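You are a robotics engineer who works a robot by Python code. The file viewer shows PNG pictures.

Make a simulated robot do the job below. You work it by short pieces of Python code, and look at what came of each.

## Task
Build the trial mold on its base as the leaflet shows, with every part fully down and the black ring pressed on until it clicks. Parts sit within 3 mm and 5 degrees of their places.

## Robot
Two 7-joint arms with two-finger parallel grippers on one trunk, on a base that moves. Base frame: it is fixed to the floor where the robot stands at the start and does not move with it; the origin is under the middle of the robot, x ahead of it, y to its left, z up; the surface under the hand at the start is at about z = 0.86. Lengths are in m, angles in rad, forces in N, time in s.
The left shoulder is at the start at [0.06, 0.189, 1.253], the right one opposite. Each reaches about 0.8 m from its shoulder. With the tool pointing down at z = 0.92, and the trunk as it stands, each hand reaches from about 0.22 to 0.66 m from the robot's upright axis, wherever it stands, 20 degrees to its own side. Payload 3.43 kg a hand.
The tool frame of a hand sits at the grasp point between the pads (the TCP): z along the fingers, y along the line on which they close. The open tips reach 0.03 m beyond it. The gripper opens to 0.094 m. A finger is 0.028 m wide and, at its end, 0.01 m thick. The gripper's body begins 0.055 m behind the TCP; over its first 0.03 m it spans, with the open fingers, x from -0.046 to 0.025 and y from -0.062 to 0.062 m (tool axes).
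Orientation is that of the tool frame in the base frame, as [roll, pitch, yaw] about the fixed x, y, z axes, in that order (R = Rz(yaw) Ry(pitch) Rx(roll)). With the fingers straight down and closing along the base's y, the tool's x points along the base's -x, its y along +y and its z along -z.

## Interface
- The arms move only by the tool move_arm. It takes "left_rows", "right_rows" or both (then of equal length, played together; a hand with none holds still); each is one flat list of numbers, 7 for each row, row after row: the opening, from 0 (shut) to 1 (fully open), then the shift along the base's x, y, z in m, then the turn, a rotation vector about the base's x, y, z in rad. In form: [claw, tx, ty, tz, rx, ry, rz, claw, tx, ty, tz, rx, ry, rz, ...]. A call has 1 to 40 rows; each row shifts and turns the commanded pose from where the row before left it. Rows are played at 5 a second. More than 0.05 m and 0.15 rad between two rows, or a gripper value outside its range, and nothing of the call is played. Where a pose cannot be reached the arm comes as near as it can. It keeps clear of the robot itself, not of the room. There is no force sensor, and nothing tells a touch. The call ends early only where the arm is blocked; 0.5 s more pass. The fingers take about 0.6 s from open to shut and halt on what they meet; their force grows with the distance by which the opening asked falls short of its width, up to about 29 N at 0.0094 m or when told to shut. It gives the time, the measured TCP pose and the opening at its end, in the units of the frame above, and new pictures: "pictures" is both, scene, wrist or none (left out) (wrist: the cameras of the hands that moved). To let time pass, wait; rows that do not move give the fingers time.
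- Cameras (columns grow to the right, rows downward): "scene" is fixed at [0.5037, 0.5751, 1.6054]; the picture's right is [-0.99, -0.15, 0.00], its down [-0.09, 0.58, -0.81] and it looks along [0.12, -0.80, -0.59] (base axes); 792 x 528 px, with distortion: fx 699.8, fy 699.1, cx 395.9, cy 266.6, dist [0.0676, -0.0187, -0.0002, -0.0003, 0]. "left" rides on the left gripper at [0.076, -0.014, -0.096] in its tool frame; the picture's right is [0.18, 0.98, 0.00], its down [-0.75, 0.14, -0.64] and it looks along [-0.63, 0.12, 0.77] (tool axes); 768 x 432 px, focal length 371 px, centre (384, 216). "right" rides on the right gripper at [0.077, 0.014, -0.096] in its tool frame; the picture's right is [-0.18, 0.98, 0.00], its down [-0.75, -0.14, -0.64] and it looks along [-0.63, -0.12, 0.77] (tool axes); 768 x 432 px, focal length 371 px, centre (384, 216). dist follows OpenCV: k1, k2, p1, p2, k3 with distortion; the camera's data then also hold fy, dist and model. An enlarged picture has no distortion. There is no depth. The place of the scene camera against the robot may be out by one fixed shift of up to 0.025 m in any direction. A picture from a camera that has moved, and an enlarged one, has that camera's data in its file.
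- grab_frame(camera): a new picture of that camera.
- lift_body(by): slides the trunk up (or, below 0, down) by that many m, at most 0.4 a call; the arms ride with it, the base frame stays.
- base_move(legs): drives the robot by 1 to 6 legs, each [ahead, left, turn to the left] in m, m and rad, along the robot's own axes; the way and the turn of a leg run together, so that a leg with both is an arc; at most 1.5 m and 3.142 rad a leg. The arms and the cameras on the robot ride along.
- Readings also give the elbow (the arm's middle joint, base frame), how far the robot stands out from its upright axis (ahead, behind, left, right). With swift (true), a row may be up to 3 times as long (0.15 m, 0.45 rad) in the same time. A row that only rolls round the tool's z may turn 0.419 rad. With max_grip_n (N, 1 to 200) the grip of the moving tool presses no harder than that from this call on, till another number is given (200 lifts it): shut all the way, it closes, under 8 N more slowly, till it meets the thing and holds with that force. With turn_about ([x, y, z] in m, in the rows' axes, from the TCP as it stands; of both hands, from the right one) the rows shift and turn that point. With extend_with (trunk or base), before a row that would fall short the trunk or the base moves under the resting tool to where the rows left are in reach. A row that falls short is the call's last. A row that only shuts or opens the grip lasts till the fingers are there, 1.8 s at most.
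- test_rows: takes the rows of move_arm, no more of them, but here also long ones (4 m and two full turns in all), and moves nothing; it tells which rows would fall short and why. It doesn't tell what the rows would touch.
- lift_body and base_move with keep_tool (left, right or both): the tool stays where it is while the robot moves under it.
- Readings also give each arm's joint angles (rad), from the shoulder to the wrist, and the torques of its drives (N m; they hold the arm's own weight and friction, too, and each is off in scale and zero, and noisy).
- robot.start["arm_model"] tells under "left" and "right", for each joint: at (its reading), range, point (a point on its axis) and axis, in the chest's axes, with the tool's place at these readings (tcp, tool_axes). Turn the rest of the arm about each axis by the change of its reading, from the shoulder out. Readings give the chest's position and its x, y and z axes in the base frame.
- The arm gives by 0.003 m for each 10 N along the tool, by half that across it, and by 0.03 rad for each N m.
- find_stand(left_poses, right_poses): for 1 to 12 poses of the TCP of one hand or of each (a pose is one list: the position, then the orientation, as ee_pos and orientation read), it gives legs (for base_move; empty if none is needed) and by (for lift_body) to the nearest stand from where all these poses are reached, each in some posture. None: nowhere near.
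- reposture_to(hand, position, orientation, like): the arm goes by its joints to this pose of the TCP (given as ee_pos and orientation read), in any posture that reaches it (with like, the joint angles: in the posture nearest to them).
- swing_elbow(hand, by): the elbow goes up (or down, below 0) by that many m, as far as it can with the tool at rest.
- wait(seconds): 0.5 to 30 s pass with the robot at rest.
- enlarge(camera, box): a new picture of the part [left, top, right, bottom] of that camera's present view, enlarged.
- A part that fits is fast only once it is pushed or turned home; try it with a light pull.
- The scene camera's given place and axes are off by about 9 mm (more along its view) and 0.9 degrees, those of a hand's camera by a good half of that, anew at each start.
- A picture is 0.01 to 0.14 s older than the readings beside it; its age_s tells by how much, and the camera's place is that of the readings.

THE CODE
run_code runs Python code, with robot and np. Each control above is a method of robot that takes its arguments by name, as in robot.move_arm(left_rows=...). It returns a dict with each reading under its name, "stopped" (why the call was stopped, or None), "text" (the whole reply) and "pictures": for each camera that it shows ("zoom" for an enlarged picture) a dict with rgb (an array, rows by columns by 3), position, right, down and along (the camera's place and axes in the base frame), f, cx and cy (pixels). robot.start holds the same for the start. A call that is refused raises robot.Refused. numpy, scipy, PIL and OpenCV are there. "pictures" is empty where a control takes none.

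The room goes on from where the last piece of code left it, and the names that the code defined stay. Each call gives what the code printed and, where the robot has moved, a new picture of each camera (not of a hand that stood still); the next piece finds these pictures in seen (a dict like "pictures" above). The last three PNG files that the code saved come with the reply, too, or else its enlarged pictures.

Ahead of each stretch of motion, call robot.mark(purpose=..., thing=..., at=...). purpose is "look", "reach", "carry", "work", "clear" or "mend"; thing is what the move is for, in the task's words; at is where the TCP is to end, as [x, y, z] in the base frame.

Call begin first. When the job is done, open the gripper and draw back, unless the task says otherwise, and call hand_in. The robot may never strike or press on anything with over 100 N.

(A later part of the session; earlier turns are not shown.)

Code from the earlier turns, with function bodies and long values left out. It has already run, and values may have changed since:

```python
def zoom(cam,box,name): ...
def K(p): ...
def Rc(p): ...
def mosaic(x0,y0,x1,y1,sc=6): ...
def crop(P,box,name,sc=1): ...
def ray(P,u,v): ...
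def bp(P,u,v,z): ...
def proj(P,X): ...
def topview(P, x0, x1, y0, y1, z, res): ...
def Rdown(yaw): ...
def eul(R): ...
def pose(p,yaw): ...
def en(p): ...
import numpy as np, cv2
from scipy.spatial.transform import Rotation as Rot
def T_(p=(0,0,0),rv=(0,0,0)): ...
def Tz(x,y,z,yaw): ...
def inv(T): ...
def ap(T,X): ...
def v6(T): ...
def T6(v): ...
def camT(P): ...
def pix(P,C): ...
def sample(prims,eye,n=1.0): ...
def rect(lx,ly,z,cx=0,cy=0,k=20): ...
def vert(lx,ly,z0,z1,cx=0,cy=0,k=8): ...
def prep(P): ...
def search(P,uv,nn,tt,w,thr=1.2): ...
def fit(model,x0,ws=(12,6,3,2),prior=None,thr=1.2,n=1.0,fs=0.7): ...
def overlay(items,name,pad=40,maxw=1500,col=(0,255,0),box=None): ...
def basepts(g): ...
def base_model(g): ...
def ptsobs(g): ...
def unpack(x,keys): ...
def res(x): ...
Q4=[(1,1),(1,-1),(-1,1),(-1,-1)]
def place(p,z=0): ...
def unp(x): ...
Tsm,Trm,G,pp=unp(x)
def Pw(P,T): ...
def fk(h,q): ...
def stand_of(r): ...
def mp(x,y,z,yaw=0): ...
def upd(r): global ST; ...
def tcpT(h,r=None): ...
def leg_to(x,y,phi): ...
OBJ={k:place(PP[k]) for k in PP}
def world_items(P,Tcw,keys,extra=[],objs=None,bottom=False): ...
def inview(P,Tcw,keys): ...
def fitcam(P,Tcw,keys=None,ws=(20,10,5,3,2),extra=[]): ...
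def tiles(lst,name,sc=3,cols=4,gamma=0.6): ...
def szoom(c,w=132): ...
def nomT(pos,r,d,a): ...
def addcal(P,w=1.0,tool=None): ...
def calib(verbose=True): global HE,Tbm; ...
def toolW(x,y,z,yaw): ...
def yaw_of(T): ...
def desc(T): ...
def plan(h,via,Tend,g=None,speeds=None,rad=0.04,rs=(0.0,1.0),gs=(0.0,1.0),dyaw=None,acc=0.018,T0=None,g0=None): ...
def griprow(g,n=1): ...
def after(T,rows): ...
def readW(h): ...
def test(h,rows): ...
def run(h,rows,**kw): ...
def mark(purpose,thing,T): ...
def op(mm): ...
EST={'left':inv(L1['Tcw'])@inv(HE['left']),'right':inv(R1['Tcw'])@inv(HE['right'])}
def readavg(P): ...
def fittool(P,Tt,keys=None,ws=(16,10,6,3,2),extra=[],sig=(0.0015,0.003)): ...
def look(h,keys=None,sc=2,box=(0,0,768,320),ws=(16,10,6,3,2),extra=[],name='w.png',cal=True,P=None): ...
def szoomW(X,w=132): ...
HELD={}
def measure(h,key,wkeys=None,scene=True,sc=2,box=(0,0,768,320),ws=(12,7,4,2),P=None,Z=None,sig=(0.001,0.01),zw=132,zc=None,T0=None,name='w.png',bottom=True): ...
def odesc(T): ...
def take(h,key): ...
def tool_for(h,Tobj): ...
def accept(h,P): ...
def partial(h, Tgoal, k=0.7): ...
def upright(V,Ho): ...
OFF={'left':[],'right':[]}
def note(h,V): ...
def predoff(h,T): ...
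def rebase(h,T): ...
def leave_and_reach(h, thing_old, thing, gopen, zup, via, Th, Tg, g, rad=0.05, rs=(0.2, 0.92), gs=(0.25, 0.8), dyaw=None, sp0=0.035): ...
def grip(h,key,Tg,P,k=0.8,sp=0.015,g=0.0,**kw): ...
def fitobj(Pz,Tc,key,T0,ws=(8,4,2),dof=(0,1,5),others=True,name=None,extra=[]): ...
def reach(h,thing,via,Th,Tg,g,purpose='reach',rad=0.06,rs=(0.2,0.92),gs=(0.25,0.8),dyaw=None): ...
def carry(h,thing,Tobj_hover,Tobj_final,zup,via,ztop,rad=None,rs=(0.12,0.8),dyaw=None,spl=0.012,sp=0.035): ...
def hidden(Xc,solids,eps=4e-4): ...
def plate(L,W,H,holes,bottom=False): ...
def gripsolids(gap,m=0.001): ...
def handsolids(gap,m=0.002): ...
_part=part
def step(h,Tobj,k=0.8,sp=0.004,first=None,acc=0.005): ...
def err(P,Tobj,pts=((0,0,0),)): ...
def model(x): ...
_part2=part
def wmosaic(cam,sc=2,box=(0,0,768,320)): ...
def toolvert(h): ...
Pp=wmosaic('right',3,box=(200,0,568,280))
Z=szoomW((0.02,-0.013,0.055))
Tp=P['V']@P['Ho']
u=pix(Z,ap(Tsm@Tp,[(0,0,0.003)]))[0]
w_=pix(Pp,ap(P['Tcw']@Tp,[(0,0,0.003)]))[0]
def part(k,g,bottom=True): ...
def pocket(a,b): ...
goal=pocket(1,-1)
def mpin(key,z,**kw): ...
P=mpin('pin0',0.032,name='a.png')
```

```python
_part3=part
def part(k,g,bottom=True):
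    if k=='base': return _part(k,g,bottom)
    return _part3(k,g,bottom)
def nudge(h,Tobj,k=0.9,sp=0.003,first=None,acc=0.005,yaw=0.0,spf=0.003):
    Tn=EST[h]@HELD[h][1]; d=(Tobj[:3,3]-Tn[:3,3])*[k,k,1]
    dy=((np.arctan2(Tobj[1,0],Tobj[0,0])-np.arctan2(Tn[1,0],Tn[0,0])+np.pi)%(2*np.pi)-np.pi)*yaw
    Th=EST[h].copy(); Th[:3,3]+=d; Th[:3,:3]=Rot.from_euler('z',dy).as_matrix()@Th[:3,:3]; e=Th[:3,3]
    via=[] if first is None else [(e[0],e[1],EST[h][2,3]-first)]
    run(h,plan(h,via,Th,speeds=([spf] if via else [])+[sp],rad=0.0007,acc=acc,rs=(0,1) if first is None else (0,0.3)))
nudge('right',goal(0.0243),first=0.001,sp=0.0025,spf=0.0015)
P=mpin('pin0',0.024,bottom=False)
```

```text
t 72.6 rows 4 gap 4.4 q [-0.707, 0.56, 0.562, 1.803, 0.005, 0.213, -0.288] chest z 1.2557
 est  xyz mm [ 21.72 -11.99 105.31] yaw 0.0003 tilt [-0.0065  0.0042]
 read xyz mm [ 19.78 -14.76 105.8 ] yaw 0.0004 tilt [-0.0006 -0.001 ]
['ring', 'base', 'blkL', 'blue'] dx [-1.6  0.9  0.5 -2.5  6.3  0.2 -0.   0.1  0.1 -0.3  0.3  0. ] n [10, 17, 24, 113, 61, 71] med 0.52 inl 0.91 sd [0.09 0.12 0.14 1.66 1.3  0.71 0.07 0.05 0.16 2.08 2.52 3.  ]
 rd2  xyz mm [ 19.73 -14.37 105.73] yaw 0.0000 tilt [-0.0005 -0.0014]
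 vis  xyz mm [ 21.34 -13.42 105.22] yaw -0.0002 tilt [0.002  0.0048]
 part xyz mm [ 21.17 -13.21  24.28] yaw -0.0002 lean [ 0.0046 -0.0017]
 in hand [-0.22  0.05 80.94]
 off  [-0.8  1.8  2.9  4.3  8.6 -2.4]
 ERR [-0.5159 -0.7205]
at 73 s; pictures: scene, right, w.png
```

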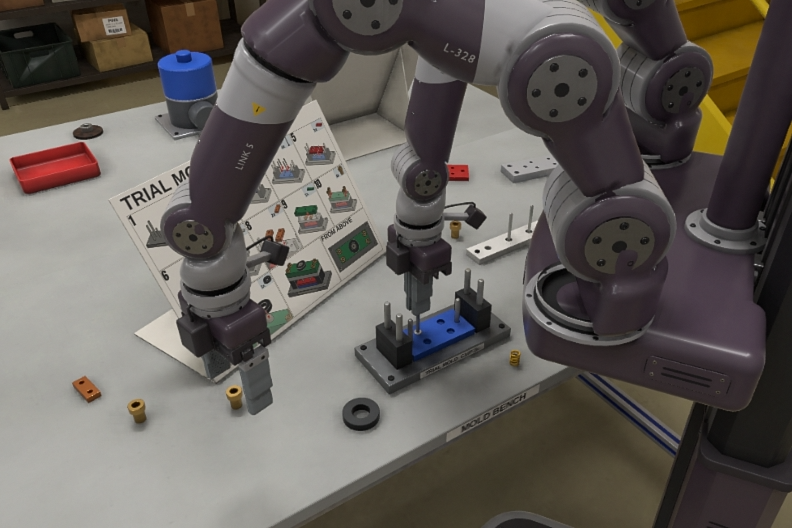

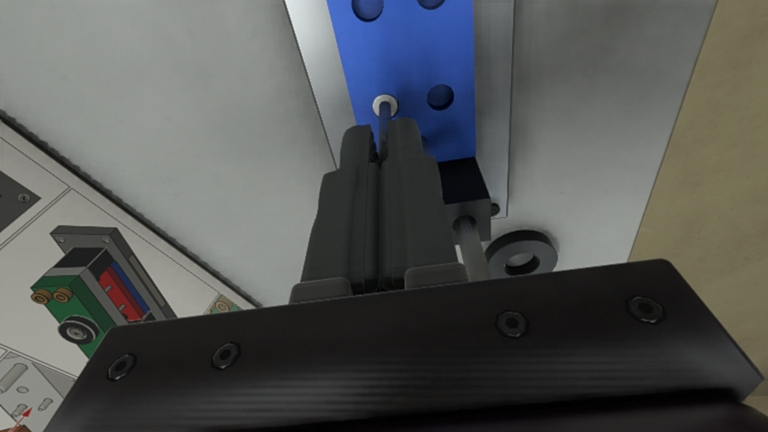

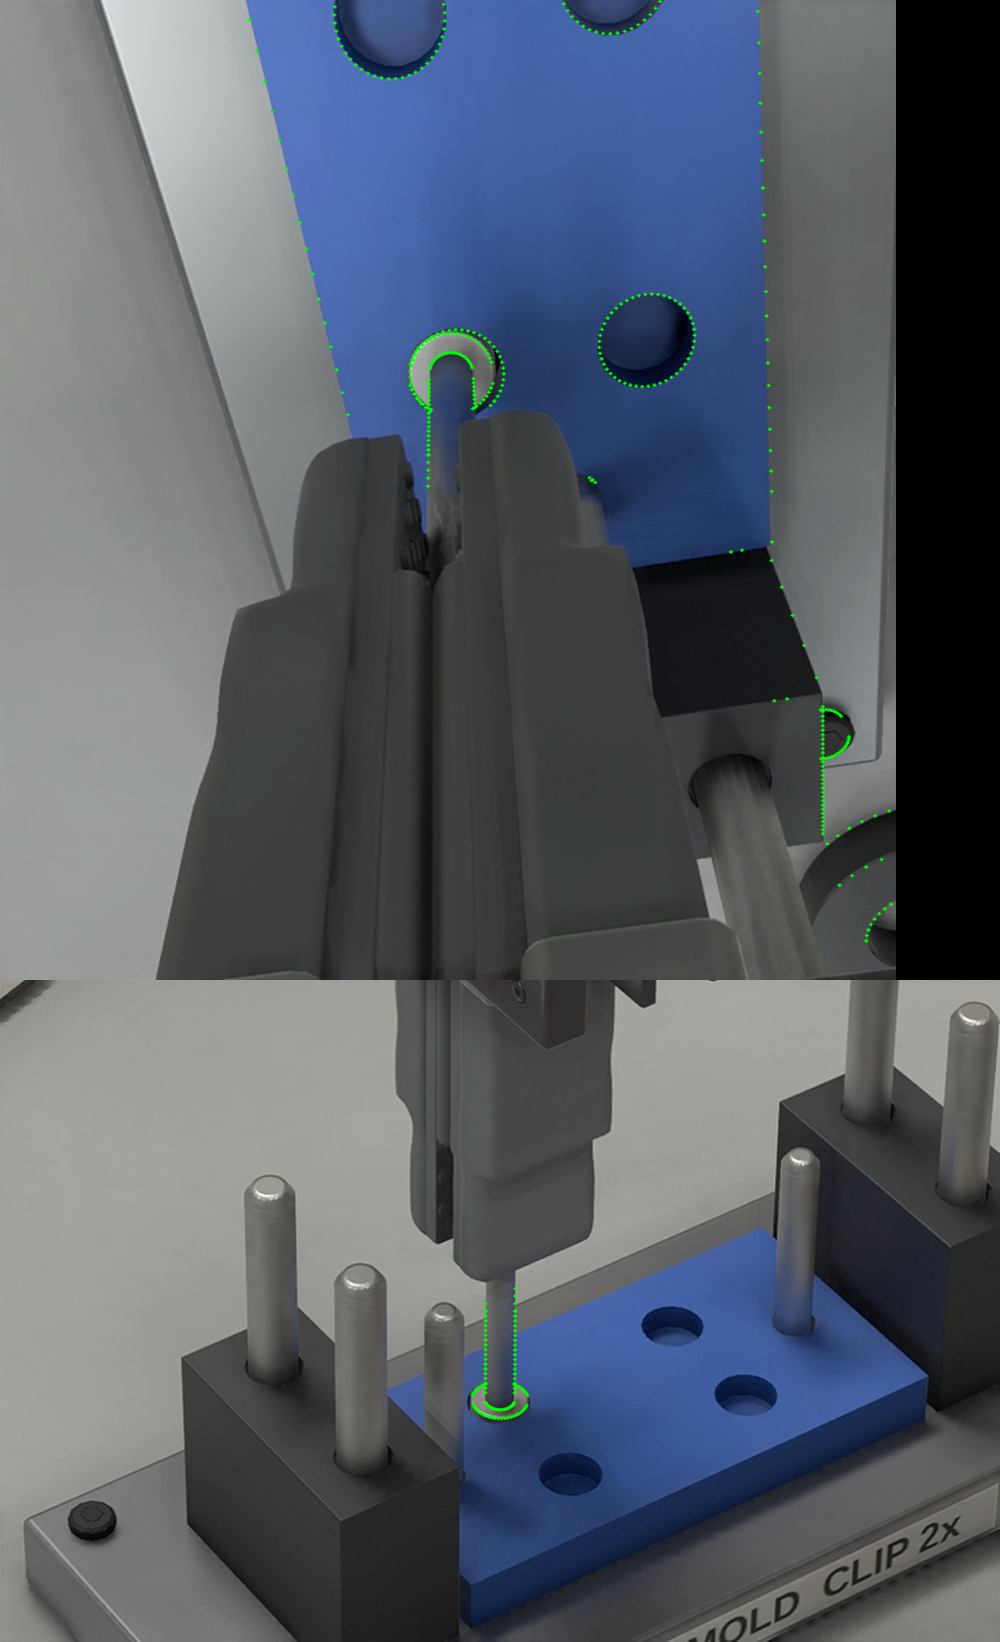

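```python
def fetchpin(prev,i):
    global P
    OBJ[prev]=Tz(*(EST['right']@HELD['right'][1])[:2,3],0.024,0); HELD.pop('right')
    key='pin%d'%i; p=OBJ[key][:3,3]; Tg=toolW(p[0],p[1],0.0709+0.03-0.016,0); Th=Tg.copy(); Th[2,3]=0.113
    via=[(-0.1,-0.11,0.175)]+([(-0.25,-0.16,0.165)] if i>1 else [])+[(p[0],p[1],0.16)]
    leave_and_reach('right','ejector pin','ejector pin',op(15),0.175,via,Th,Tg,op(24),rad=[0.03]+[0.06]*(len(via)-1)+[0.04],gs=(0.35,0.85),sp0=0.025)
    P=look('right',keys=['rack','pin1','pin2','pin3','base','blkR','buR1','green'],name='a.png'); note('right',P['V'])
    return Tg
Tg=fetchpin('pin0',1)
def checkmold(keys,name='b.png'):
    Z=szoomW((0,0,0.06),150)
    for k in keys:
        if k[:3]=='pin': OBJ[k]=fitobj(Z,Tsm,k,OBJ[k],ws=(6,3,2),dof=(0,1))
        else: OBJ[k]=fitobj(Z,Tsm,k,OBJ[k],ws=(4,2))
    so=[(Tsm@OBJ[k],s) for k in OBJ for s in part(k,G)[1]]
    overlay([(Z,Tsm@OBJ[k],part(k,G)[0],so) for k in keys],name,box=(0,0,792,524),maxw=1200); return Z
Z=checkmold(['blue','pin0'])
```

```text
every row is in reach
t 73.1 rows 1 gap 14.9 q [-0.709, 0.562, 0.56, 1.799, 0.003, 0.218, -0.284] chest z 1.2557
 est  xyz mm [ 21.34 -13.42 105.22] yaw -0.0002 tilt [0.002  0.0048]
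 read xyz mm [ 22.12 -13.77 105.7 ] yaw 0.0004 tilt [0.0016 0.001 ]
t 76.6 rows 13 gap 23.7 q [0.483, 0.236, 0.866, 2.044, -0.049, -0.003, -1.424] chest z 1.2517
 est  xyz mm [-279.26 -148.22  112.61] yaw -0.0054 tilt [0.0046 0.0091]
 read xyz mm [-281.53 -148.31  110.1 ] yaw -0.0006 tilt [ 0.0026 -0.    ]
['rack', 'pin1', 'pin2', 'base', 'blkR', 'buR1'] dx [-0.6 -0.1  0.9  1.5 -2.5 -0.7] n 213 med 0.32 inl 0.93 sd [0.08 0.09 0.21 1.03 0.95 0.97]
 rd2  xyz mm [-280.61 -147.74  110.8 ] yaw -0.0012 tilt [0.0032 0.0004]
 vis  xyz mm [-280.02 -147.79  109.9 ] yaw -0.0005 tilt [ 0.0017 -0.002 ]
 off  [-1.6  2.2  0.2  1.5 -2.5  2.6]
blue xyz mm [-0.24  0.07 18.  ] yaw -0.0061 lean [0. 0.] n 221 med 0.14 inl 0.98 sd [0.04 0.04 1.16]
pin0 xyz mm [ 21.92 -12.85  24.  ] yaw 0.0000 lean [0. 0.] n 124 med 0.27 inl 0.94 sd [0.06 0.07]
at 77 s; pictures: scene, right, a.png, b.png
```

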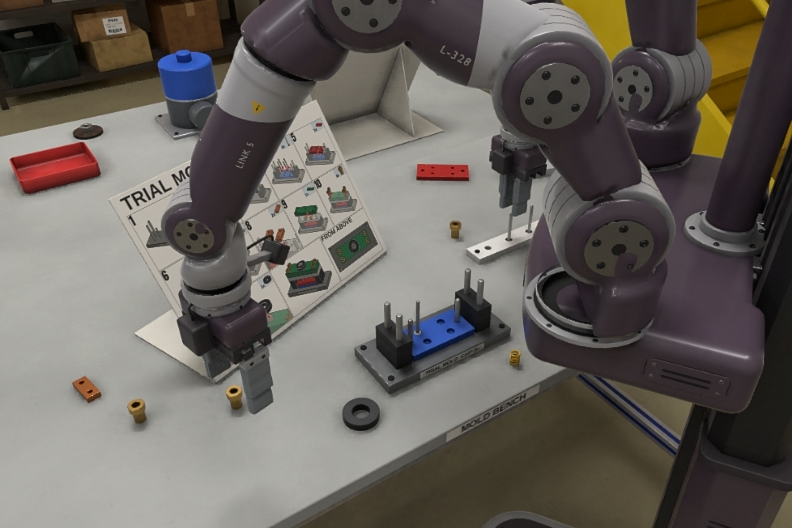

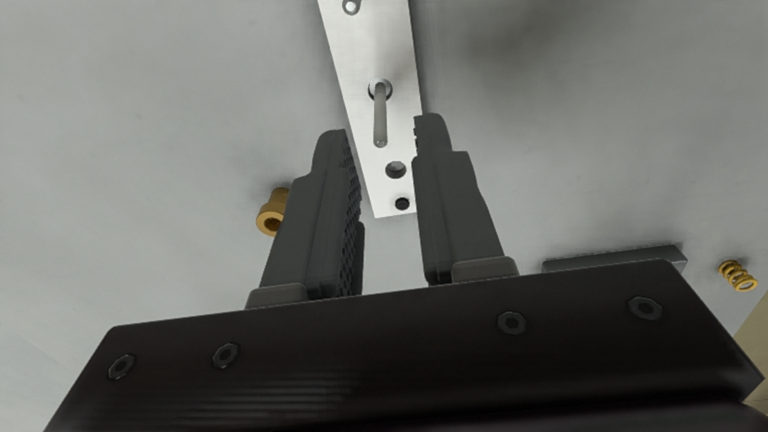

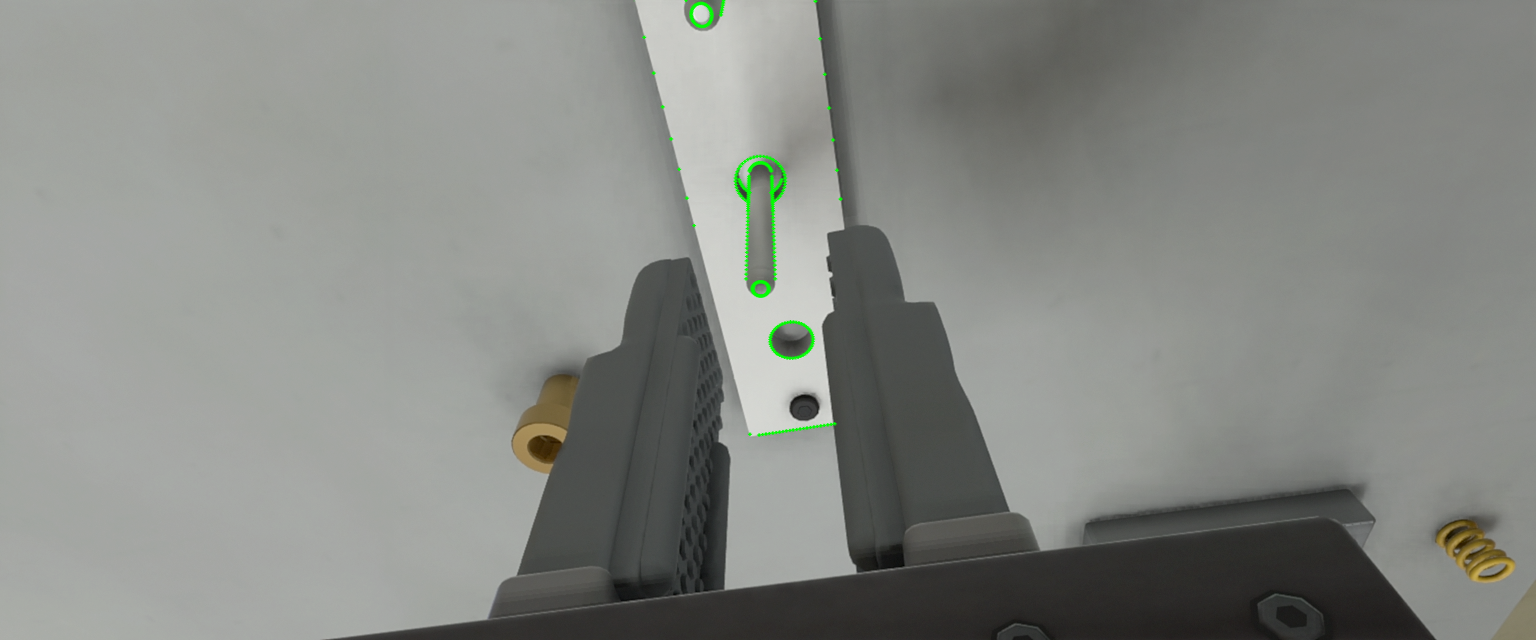

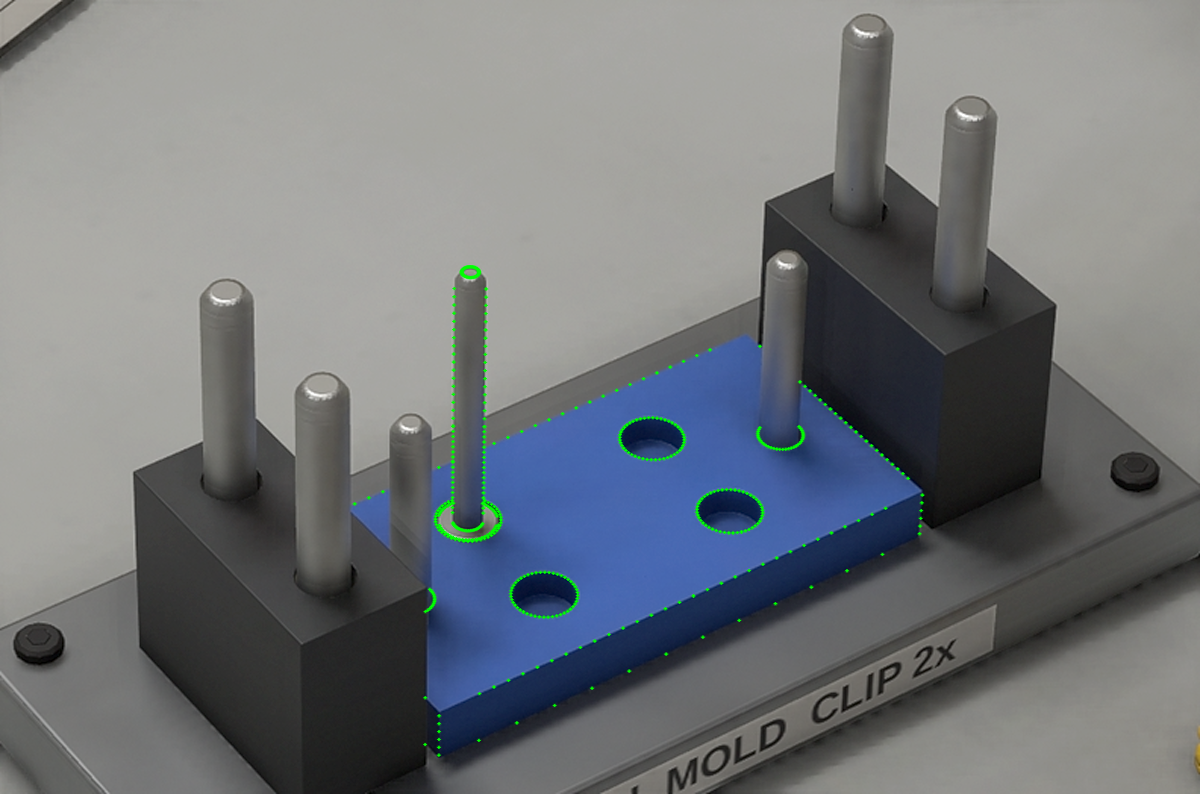

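```python
def grip(h,key,Tg,P,k=0.8,sp=0.015,g=0.0,rot=0.5,**kw):
    accept(h,P); Te=partial(h,Tg,k); Te[:3,:3]=partial(h,Tg,rot)[:3,:3]; e=Te[:3,3]; z0=EST[h][2,3]
    rows=plan(h,[(e[0],e[1],z0-0.3*(z0-e[2]))],Te,speeds=[sp,sp],rad=0.008,rs=(0,0.6),acc=0.008)
    run(h,np.vstack([rows,griprow(g)]),**kw); EST[h]=Tg.copy(); take(h,key)
def getpin(i,a,b):
    global P,goal
    key='pin%d'%i; p=OBJ[key][:3,3].copy()
    grip('right',key,Tg,P,k=0.8,sp=0.012); assert 0.003<ST['right_finger_gap']<0.0065
    Pp=wmosaic('right',3,box=(256,0,512,280))
    P=measure('right',key,P=Pp,wkeys=['rack']+['pin%d'%j for j in range(i+1,4)]+['buR1'],sig=(0.001,0.005),zc=(p[0],p[1],0.05),bottom=False,name='a.png',scene=i<2); note('right',P['V'])
    accept('right',P); toolvert('right'); goal=pocket(a,b)
    via=([(-0.24,-0.16,0.19)] if i>1 else [])+[(-0.07,-0.07,0.2)]
    carry('right','ejector pin',goal(0.038),goal(0.024),0.175,via,0.2,rad=[0.05]+[0.06]*len(via)+[0.03])
    P=mpin(key,0.038)
getpin(1,1,1)
```

```text
t 78.8 rows 5 gap 4.8 q [0.478, 0.225, 1.011, 1.911, -0.045, -0.002, -1.421] chest z 1.2492
 est  xyz mm [-279.84 -149.43   84.9 ] yaw -0.0002 tilt [ 0.0009 -0.001 ]
 read xyz mm [-278.75 -149.84   87.8 ] yaw -0.0006 tilt [0.0046 0.002 ]
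['rack', 'pin2', 'buR1'] dx [-0.5 -0.5 -0.1  2.6 -2.  -2.1 -0.9 -0.   1.4 -0.6 -0.5  0. ] n [38, 43, 39, 59, 48] med 0.36 inl 0.85 sd [0.04 0.05 0.16 0.86 1.06 0.54 0.11 0.06 0.23 2.52 3.81 5.  ]
 rd2  xyz mm [-279.12 -149.47   87.69] yaw -0.0015 tilt [0.0039 0.0016]
 vis  xyz mm [-278.6  -149.94   87.79] yaw 0.0006 tilt [ 0.0013 -0.0004]
 part xyz mm [-279.43 -149.83    7.23] yaw 0.0006 lean [-0.0009 -0.0007]
 in hand [ 0.86 -0.   80.56]
 off  [-0.3  1.7  3.1  1.9 -1.9  3.5]
every row is in reach
t 83.5 rows 21 gap 4.8 q [-0.785, 0.389, 0.74, 1.717, -0.003, 0.293, -0.201] chest z 1.2491
 est  xyz mm [ 22.54  11.82 119.24] yaw 0.0061 tilt [-0.0012 -0.0069]
 read xyz mm [ 21.45  12.76 119.7 ] yaw -0.0006 tilt [ 0.0006 -0.    ]
['ring', 'base', 'blkL', 'blue', 'pin0'] dx [-1.7 -0.6  1.2  8.8  0.2 -2.5 -0.6  0.1 -1.9 -0.1  0.6  0. ] n [17, 0, 0, 102, 98, 103, 108] med 0.67 inl 0.78 sd [0.12 0.11 0.19 1.3  1.35 0.72 0.08 0.04 0.18 1.96 2.53 3.  ]
 rd2  xyz mm [ 22.06  13.48 119.22] yaw -0.0014 tilt [ 0.0012 -0.0003]
 vis  xyz mm [ 23.8   12.86 118.02] yaw 0.0011 tilt [-0.0076 -0.0001]
 part xyz mm [22.33 12.29 35.53] yaw 0.0011 lean [0.0005 0.0077]
 in hand [ 1.48  0.06 82.5 ]
 off  [ 1.   2.8  1.8 -4.5  4.9 -1.6]
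 ERR [ 0.4929 -0.6416]
at 83 s; pictures: scene, right, a.png, w.png
```

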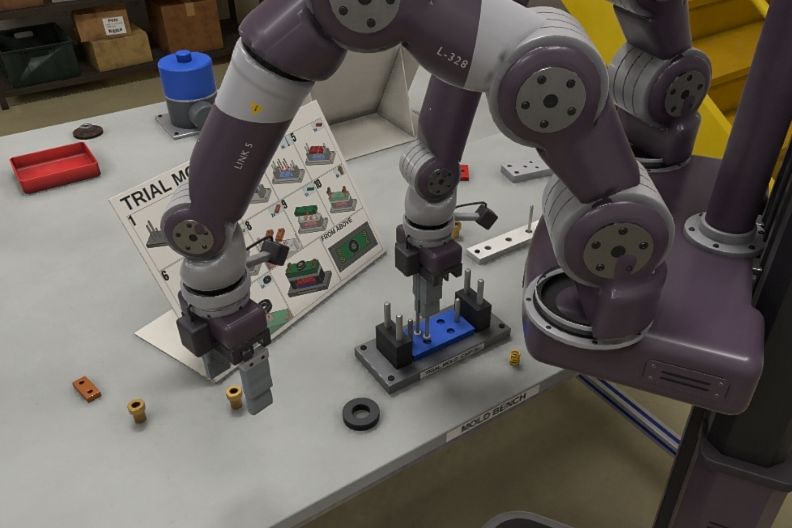

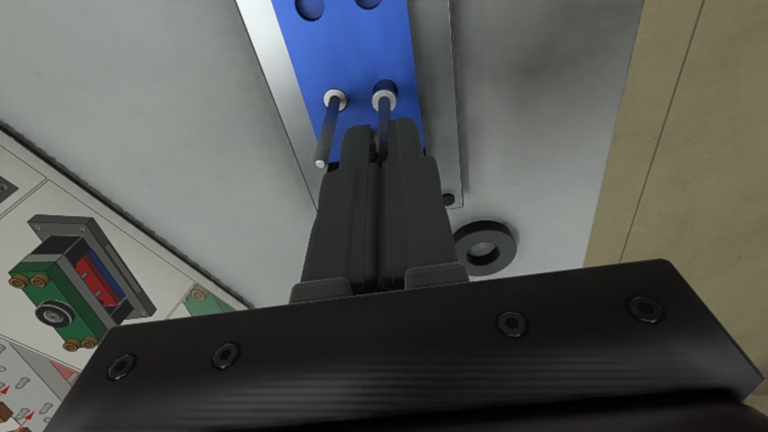

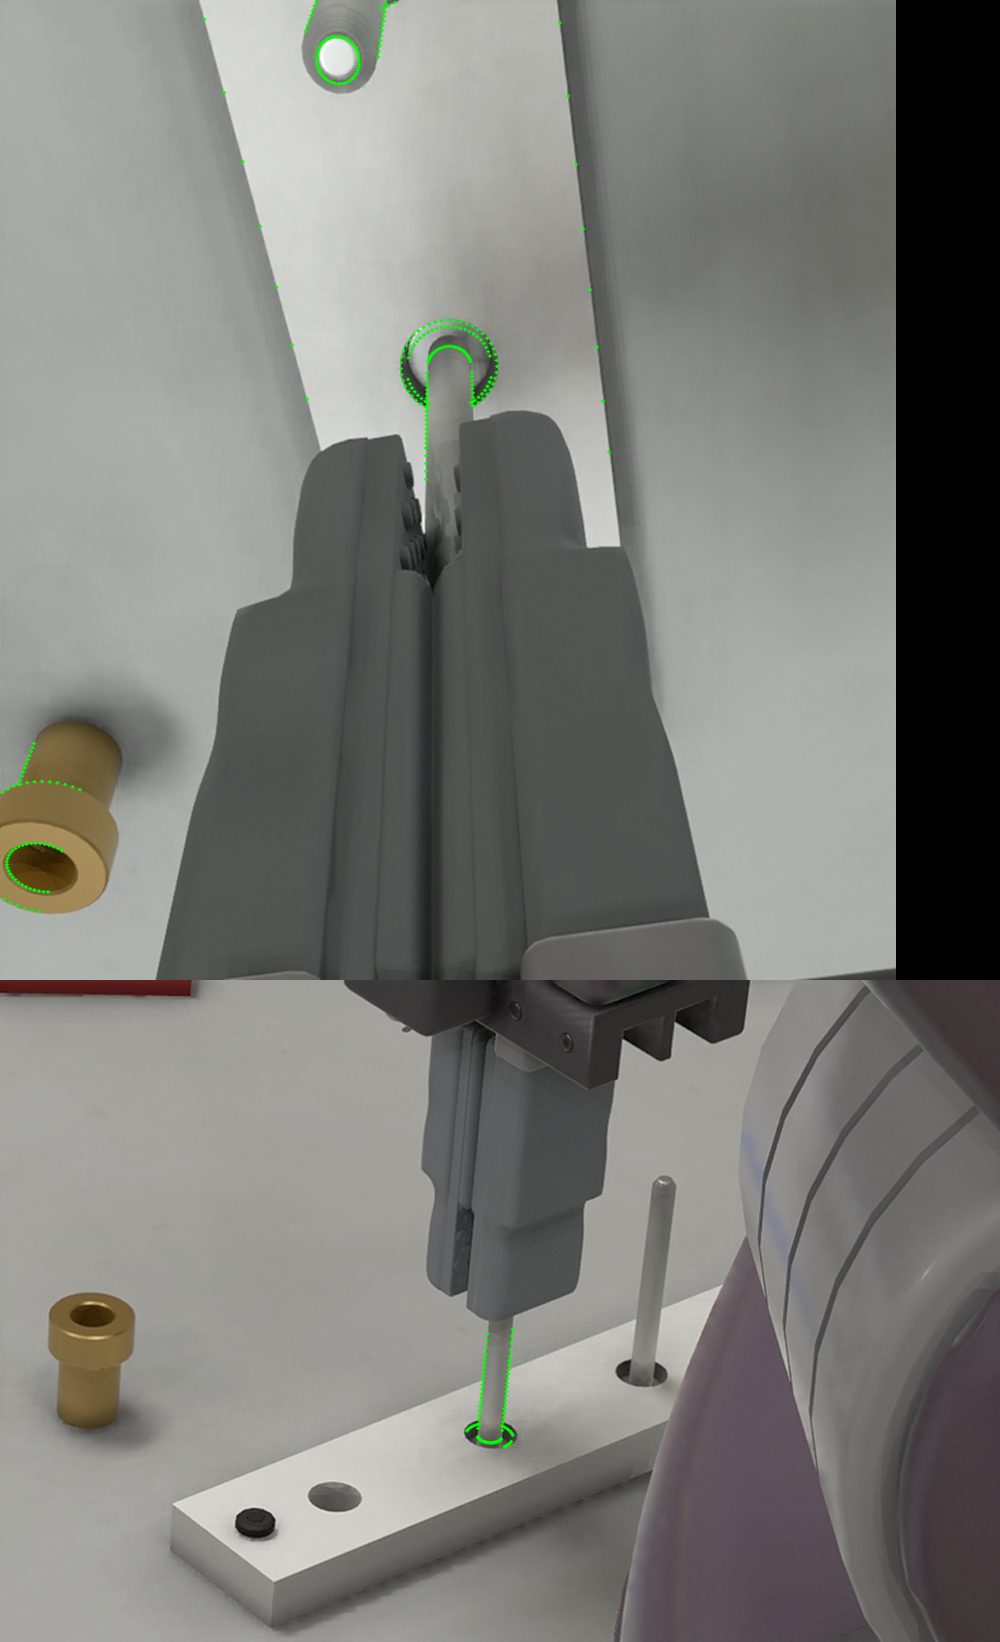

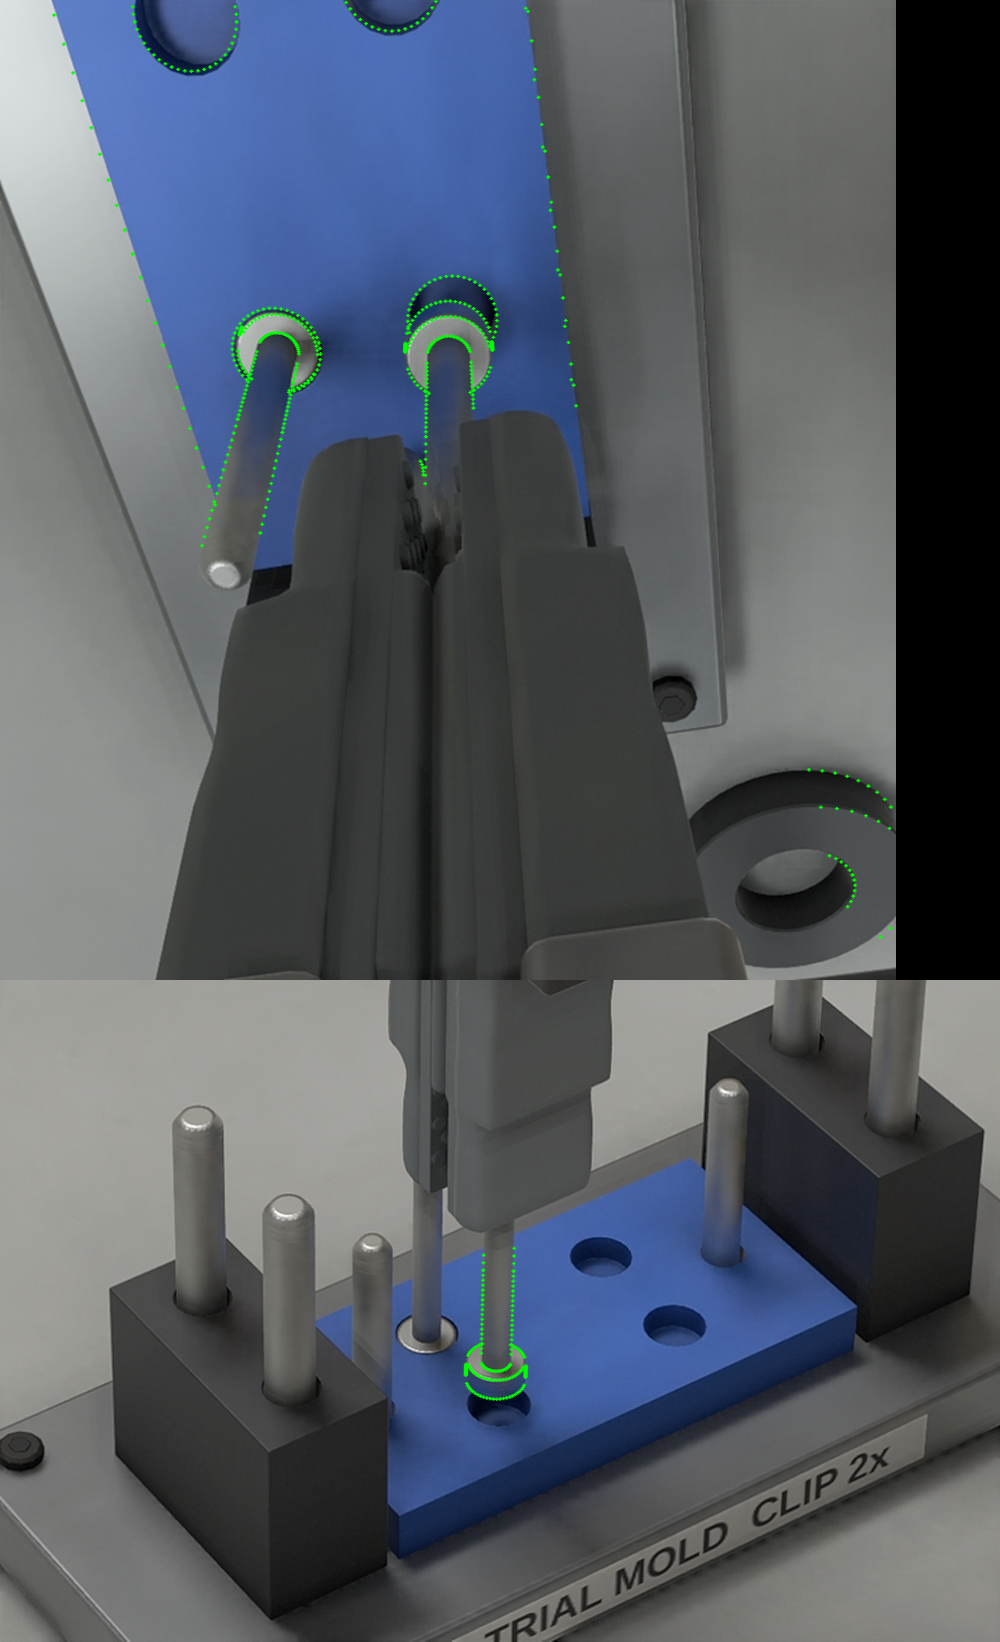

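```python
HELD['right'][1][2,3]=0.0848; toolvert('right'); OFF['right'].pop()
P=measure('right','pin1',P=P,Z=P['Z'],sig=(0.001,0.003),ws=(12,8,5,3,2)); note('right',P['V']); accept('right',P)
print(' ERR',((P['V']@P['Ho'])[:2,3]-goal(0)[:2,3])*1000)
def grip(h,key,Tg,P,k=0.8,sp=0.015,g=0.0,rot=0.5,**kw):
    accept(h,P); Te=partial(h,Tg,k); Te[:3,:3]=partial(h,Tg,rot)[:3,:3]; e=Te[:3,3]; z0=EST[h][2,3]
    rows=plan(h,[(e[0],e[1],z0-0.3*(z0-e[2]))],Te,speeds=[sp,sp],rad=0.008,rs=(0,0.6),acc=0.008)
    run(h,np.vstack([rows,griprow(g)]),**kw); EST[h]=Tg.copy(); EST[h][2,3]=readW(h)[2,3]; take(h,key)
```

```text
['ring', 'base', 'blkL', 'blue', 'pin0'] dx [-1.3 -0.3 -1.3  6.1  5.4 -3.2  0.9 -0.2 -0.2 -1.   0.3 -0. ] n [19, 0, 0, 102, 99, 106, 109] med 0.67 inl 0.81 sd [0.12 0.1  0.25 1.29 1.6  0.78 0.09 0.04 0.23 1.84 2.52 3.  ]
 rd2  xyz mm [ 22.06  13.48 119.22] yaw -0.0014 tilt [ 0.0012 -0.0003]
 vis  xyz mm [ 23.38  13.13 120.55] yaw 0.0018 tilt [-0.0049  0.0051]
 part xyz mm [22.4  12.57 35.58] yaw 0.0018 lean [0.0054 0.0059]
 in hand [ 0.54 -0.14 84.97]
 off  [ 0.5  3.   4.4 -1.7 10.2 -0.8]
 ERR [ 0.5648 -0.3674]
at 83 s; pictures: w.png
```

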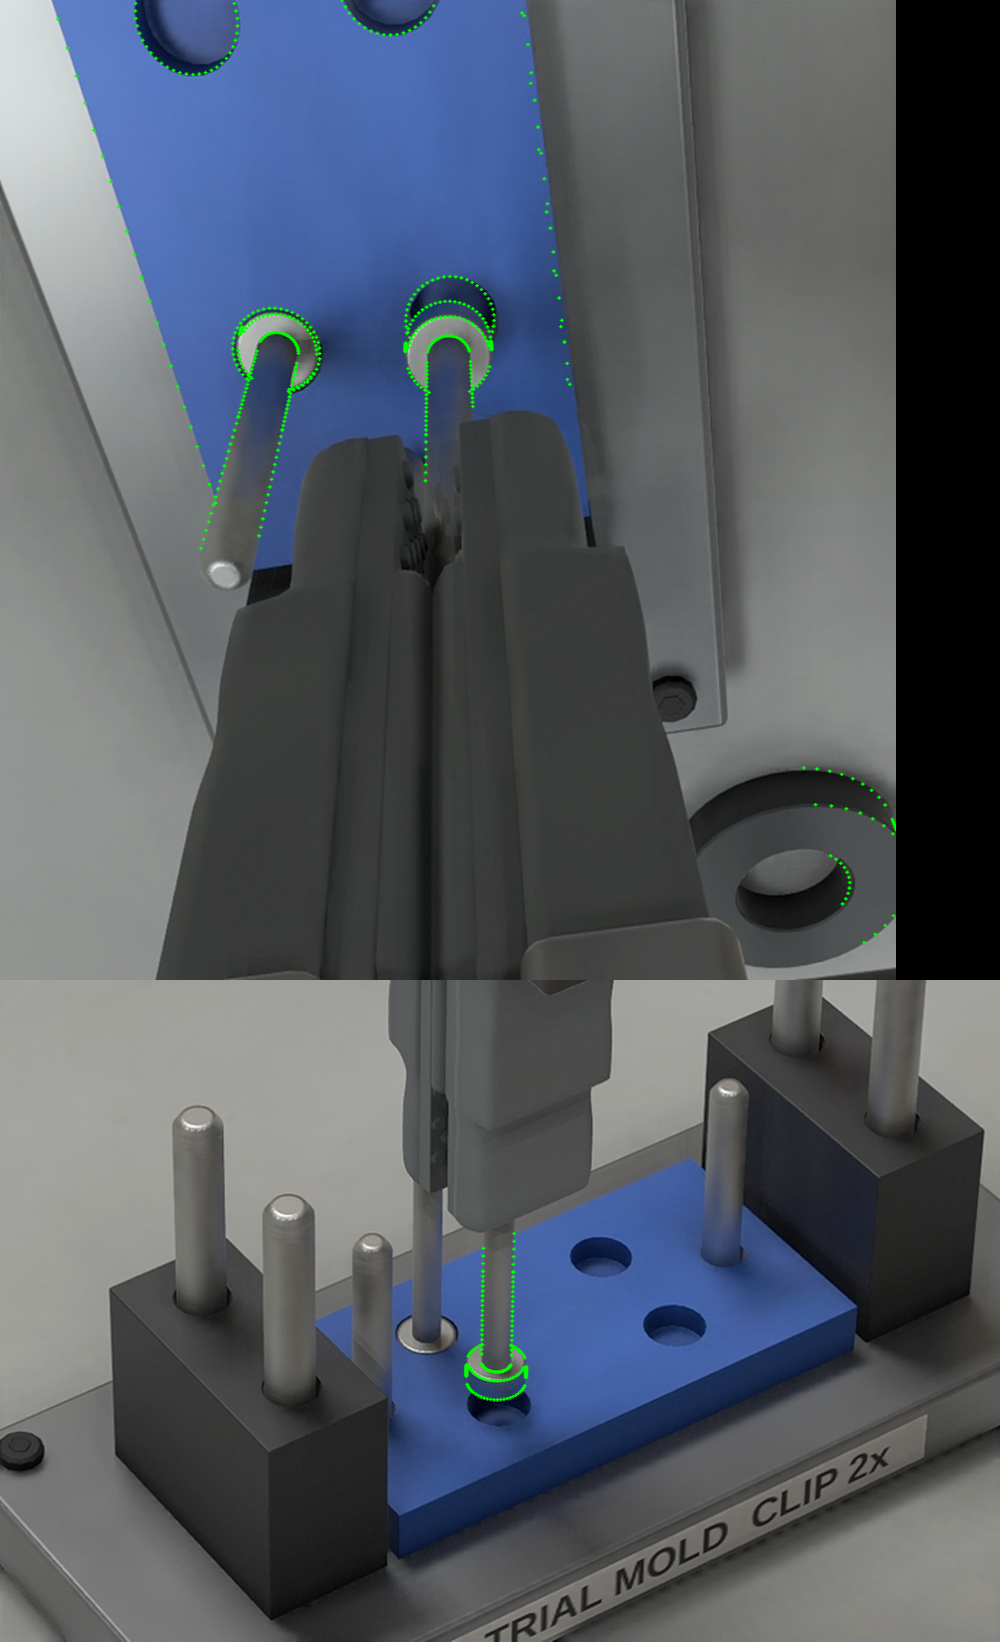

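```python
def world_items(P,Tcw,keys,extra=[],objs=None,bottom=False):
    objs=objs or OBJ
    so=[(Tcw@objs[k],s) for k in objs for s in part(k,G)[1]]+extra
    out=[]
    for k in keys:
        pr=part(k,G,k[:3]=='blk' and objs[k][2,3]<0.005)[0]
        if k=='blue': pr=pr+[('c',a*G['ex'],b*G['ey'],0.0062,G['pk'],'far') for a,b in Q4 if not any(np.linalg.norm(objs[q][:2,3]-ap(objs[k],[a*.022,b*.013,0])[:2])<0.004 for q in objs if q[:3]=='pin')]
        if pr: out.append((P,Tcw@objs[k],pr,so))
    return out
OFF['right'].pop()
P=measure('right','pin1',P=P,Z=P['Z'],sig=(0.001,0.003),ws=(10,6,3,2),name='a.png'); note('right',P['V']); accept('right',P)
e_=((P['V']@P['Ho'])[:2,3]-goal(0)[:2,3])*1000; print(' ERR',e_)
assert np.linalg.norm(e_)<1.2
nudge('right',goal(0.0242),first=0.003,sp=0.003,spf=0.002)
P=mpin('pin1',0.024,bottom=False)
```

```text
['ring', 'base', 'blkL', 'blue', 'pin0'] dx [-1.2 -0.4 -1.8  4.3  5.3 -3.1  0.2 -0.  -0.4 -0.6 -0.2  0. ] n [18, 0, 0, 89, 87, 106, 110] med 0.62 inl 0.83 sd [0.14 0.1  0.26 1.27 1.67 0.77 0.1  0.04 0.24 1.84 2.52 3.  ]
 rd2  xyz mm [ 22.06  13.48 119.22] yaw -0.0014 tilt [ 0.0012 -0.0003]
 vis  xyz mm [ 23.27  13.11 121.06] yaw 0.0017 tilt [-0.0031  0.005 ]
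 part xyz mm [22.46 12.66 35.67] yaw 0.0017 lean [0.0051 0.0048]
 in hand [ 0.39 -0.18 85.39]
 off  [ 0.4  3.   4.9 -0.  10.1 -0.9]
 ERR [ 0.6194 -0.2754]
t 84.7 rows 5 gap 4.8 q [-0.789, 0.421, 0.752, 1.698, -0.005, 0.269, -0.194] chest z 1.2491
 est  xyz mm [ 22.72  13.35 109.59] yaw 0.0017 tilt [-0.0031  0.005 ]
 read xyz mm [ 21.93  13.   108.8 ] yaw -0.0016 tilt [-0.0016  0.001 ]
['ring', 'base', 'blkL', 'blue', 'pin0'] dx [-1.3  0.8  0.3  7.7 -0.5 -5.3 -0.   0.  -0.2  0.7  0.3  0. ] n [14, 0, 0, 116, 79, 67, 53] med 0.61 inl 0.80 sd [0.12 0.11 0.18 1.54 1.67 0.74 0.08 0.04 0.18 1.87 2.61 3.  ]
 rd2  xyz mm [ 21.62  13.7  108.41] yaw -0.0016 tilt [-0.0017  0.0013]
 vis  xyz mm [ 22.95  14.45 108.1 ] yaw 0.0037 tilt [-0.0093  0.0008]
 part xyz mm [22.45 13.51 22.49] yaw 0.0037 lean [0.0011 0.0102]
 in hand [ 0.43 -0.14 85.61]
 off  [ 0.7  4.1  3.4 -6.2  5.8  1. ]
 ERR [0.6167 0.5788]
at 85 s; pictures: scene, right, a.png, w.png
```

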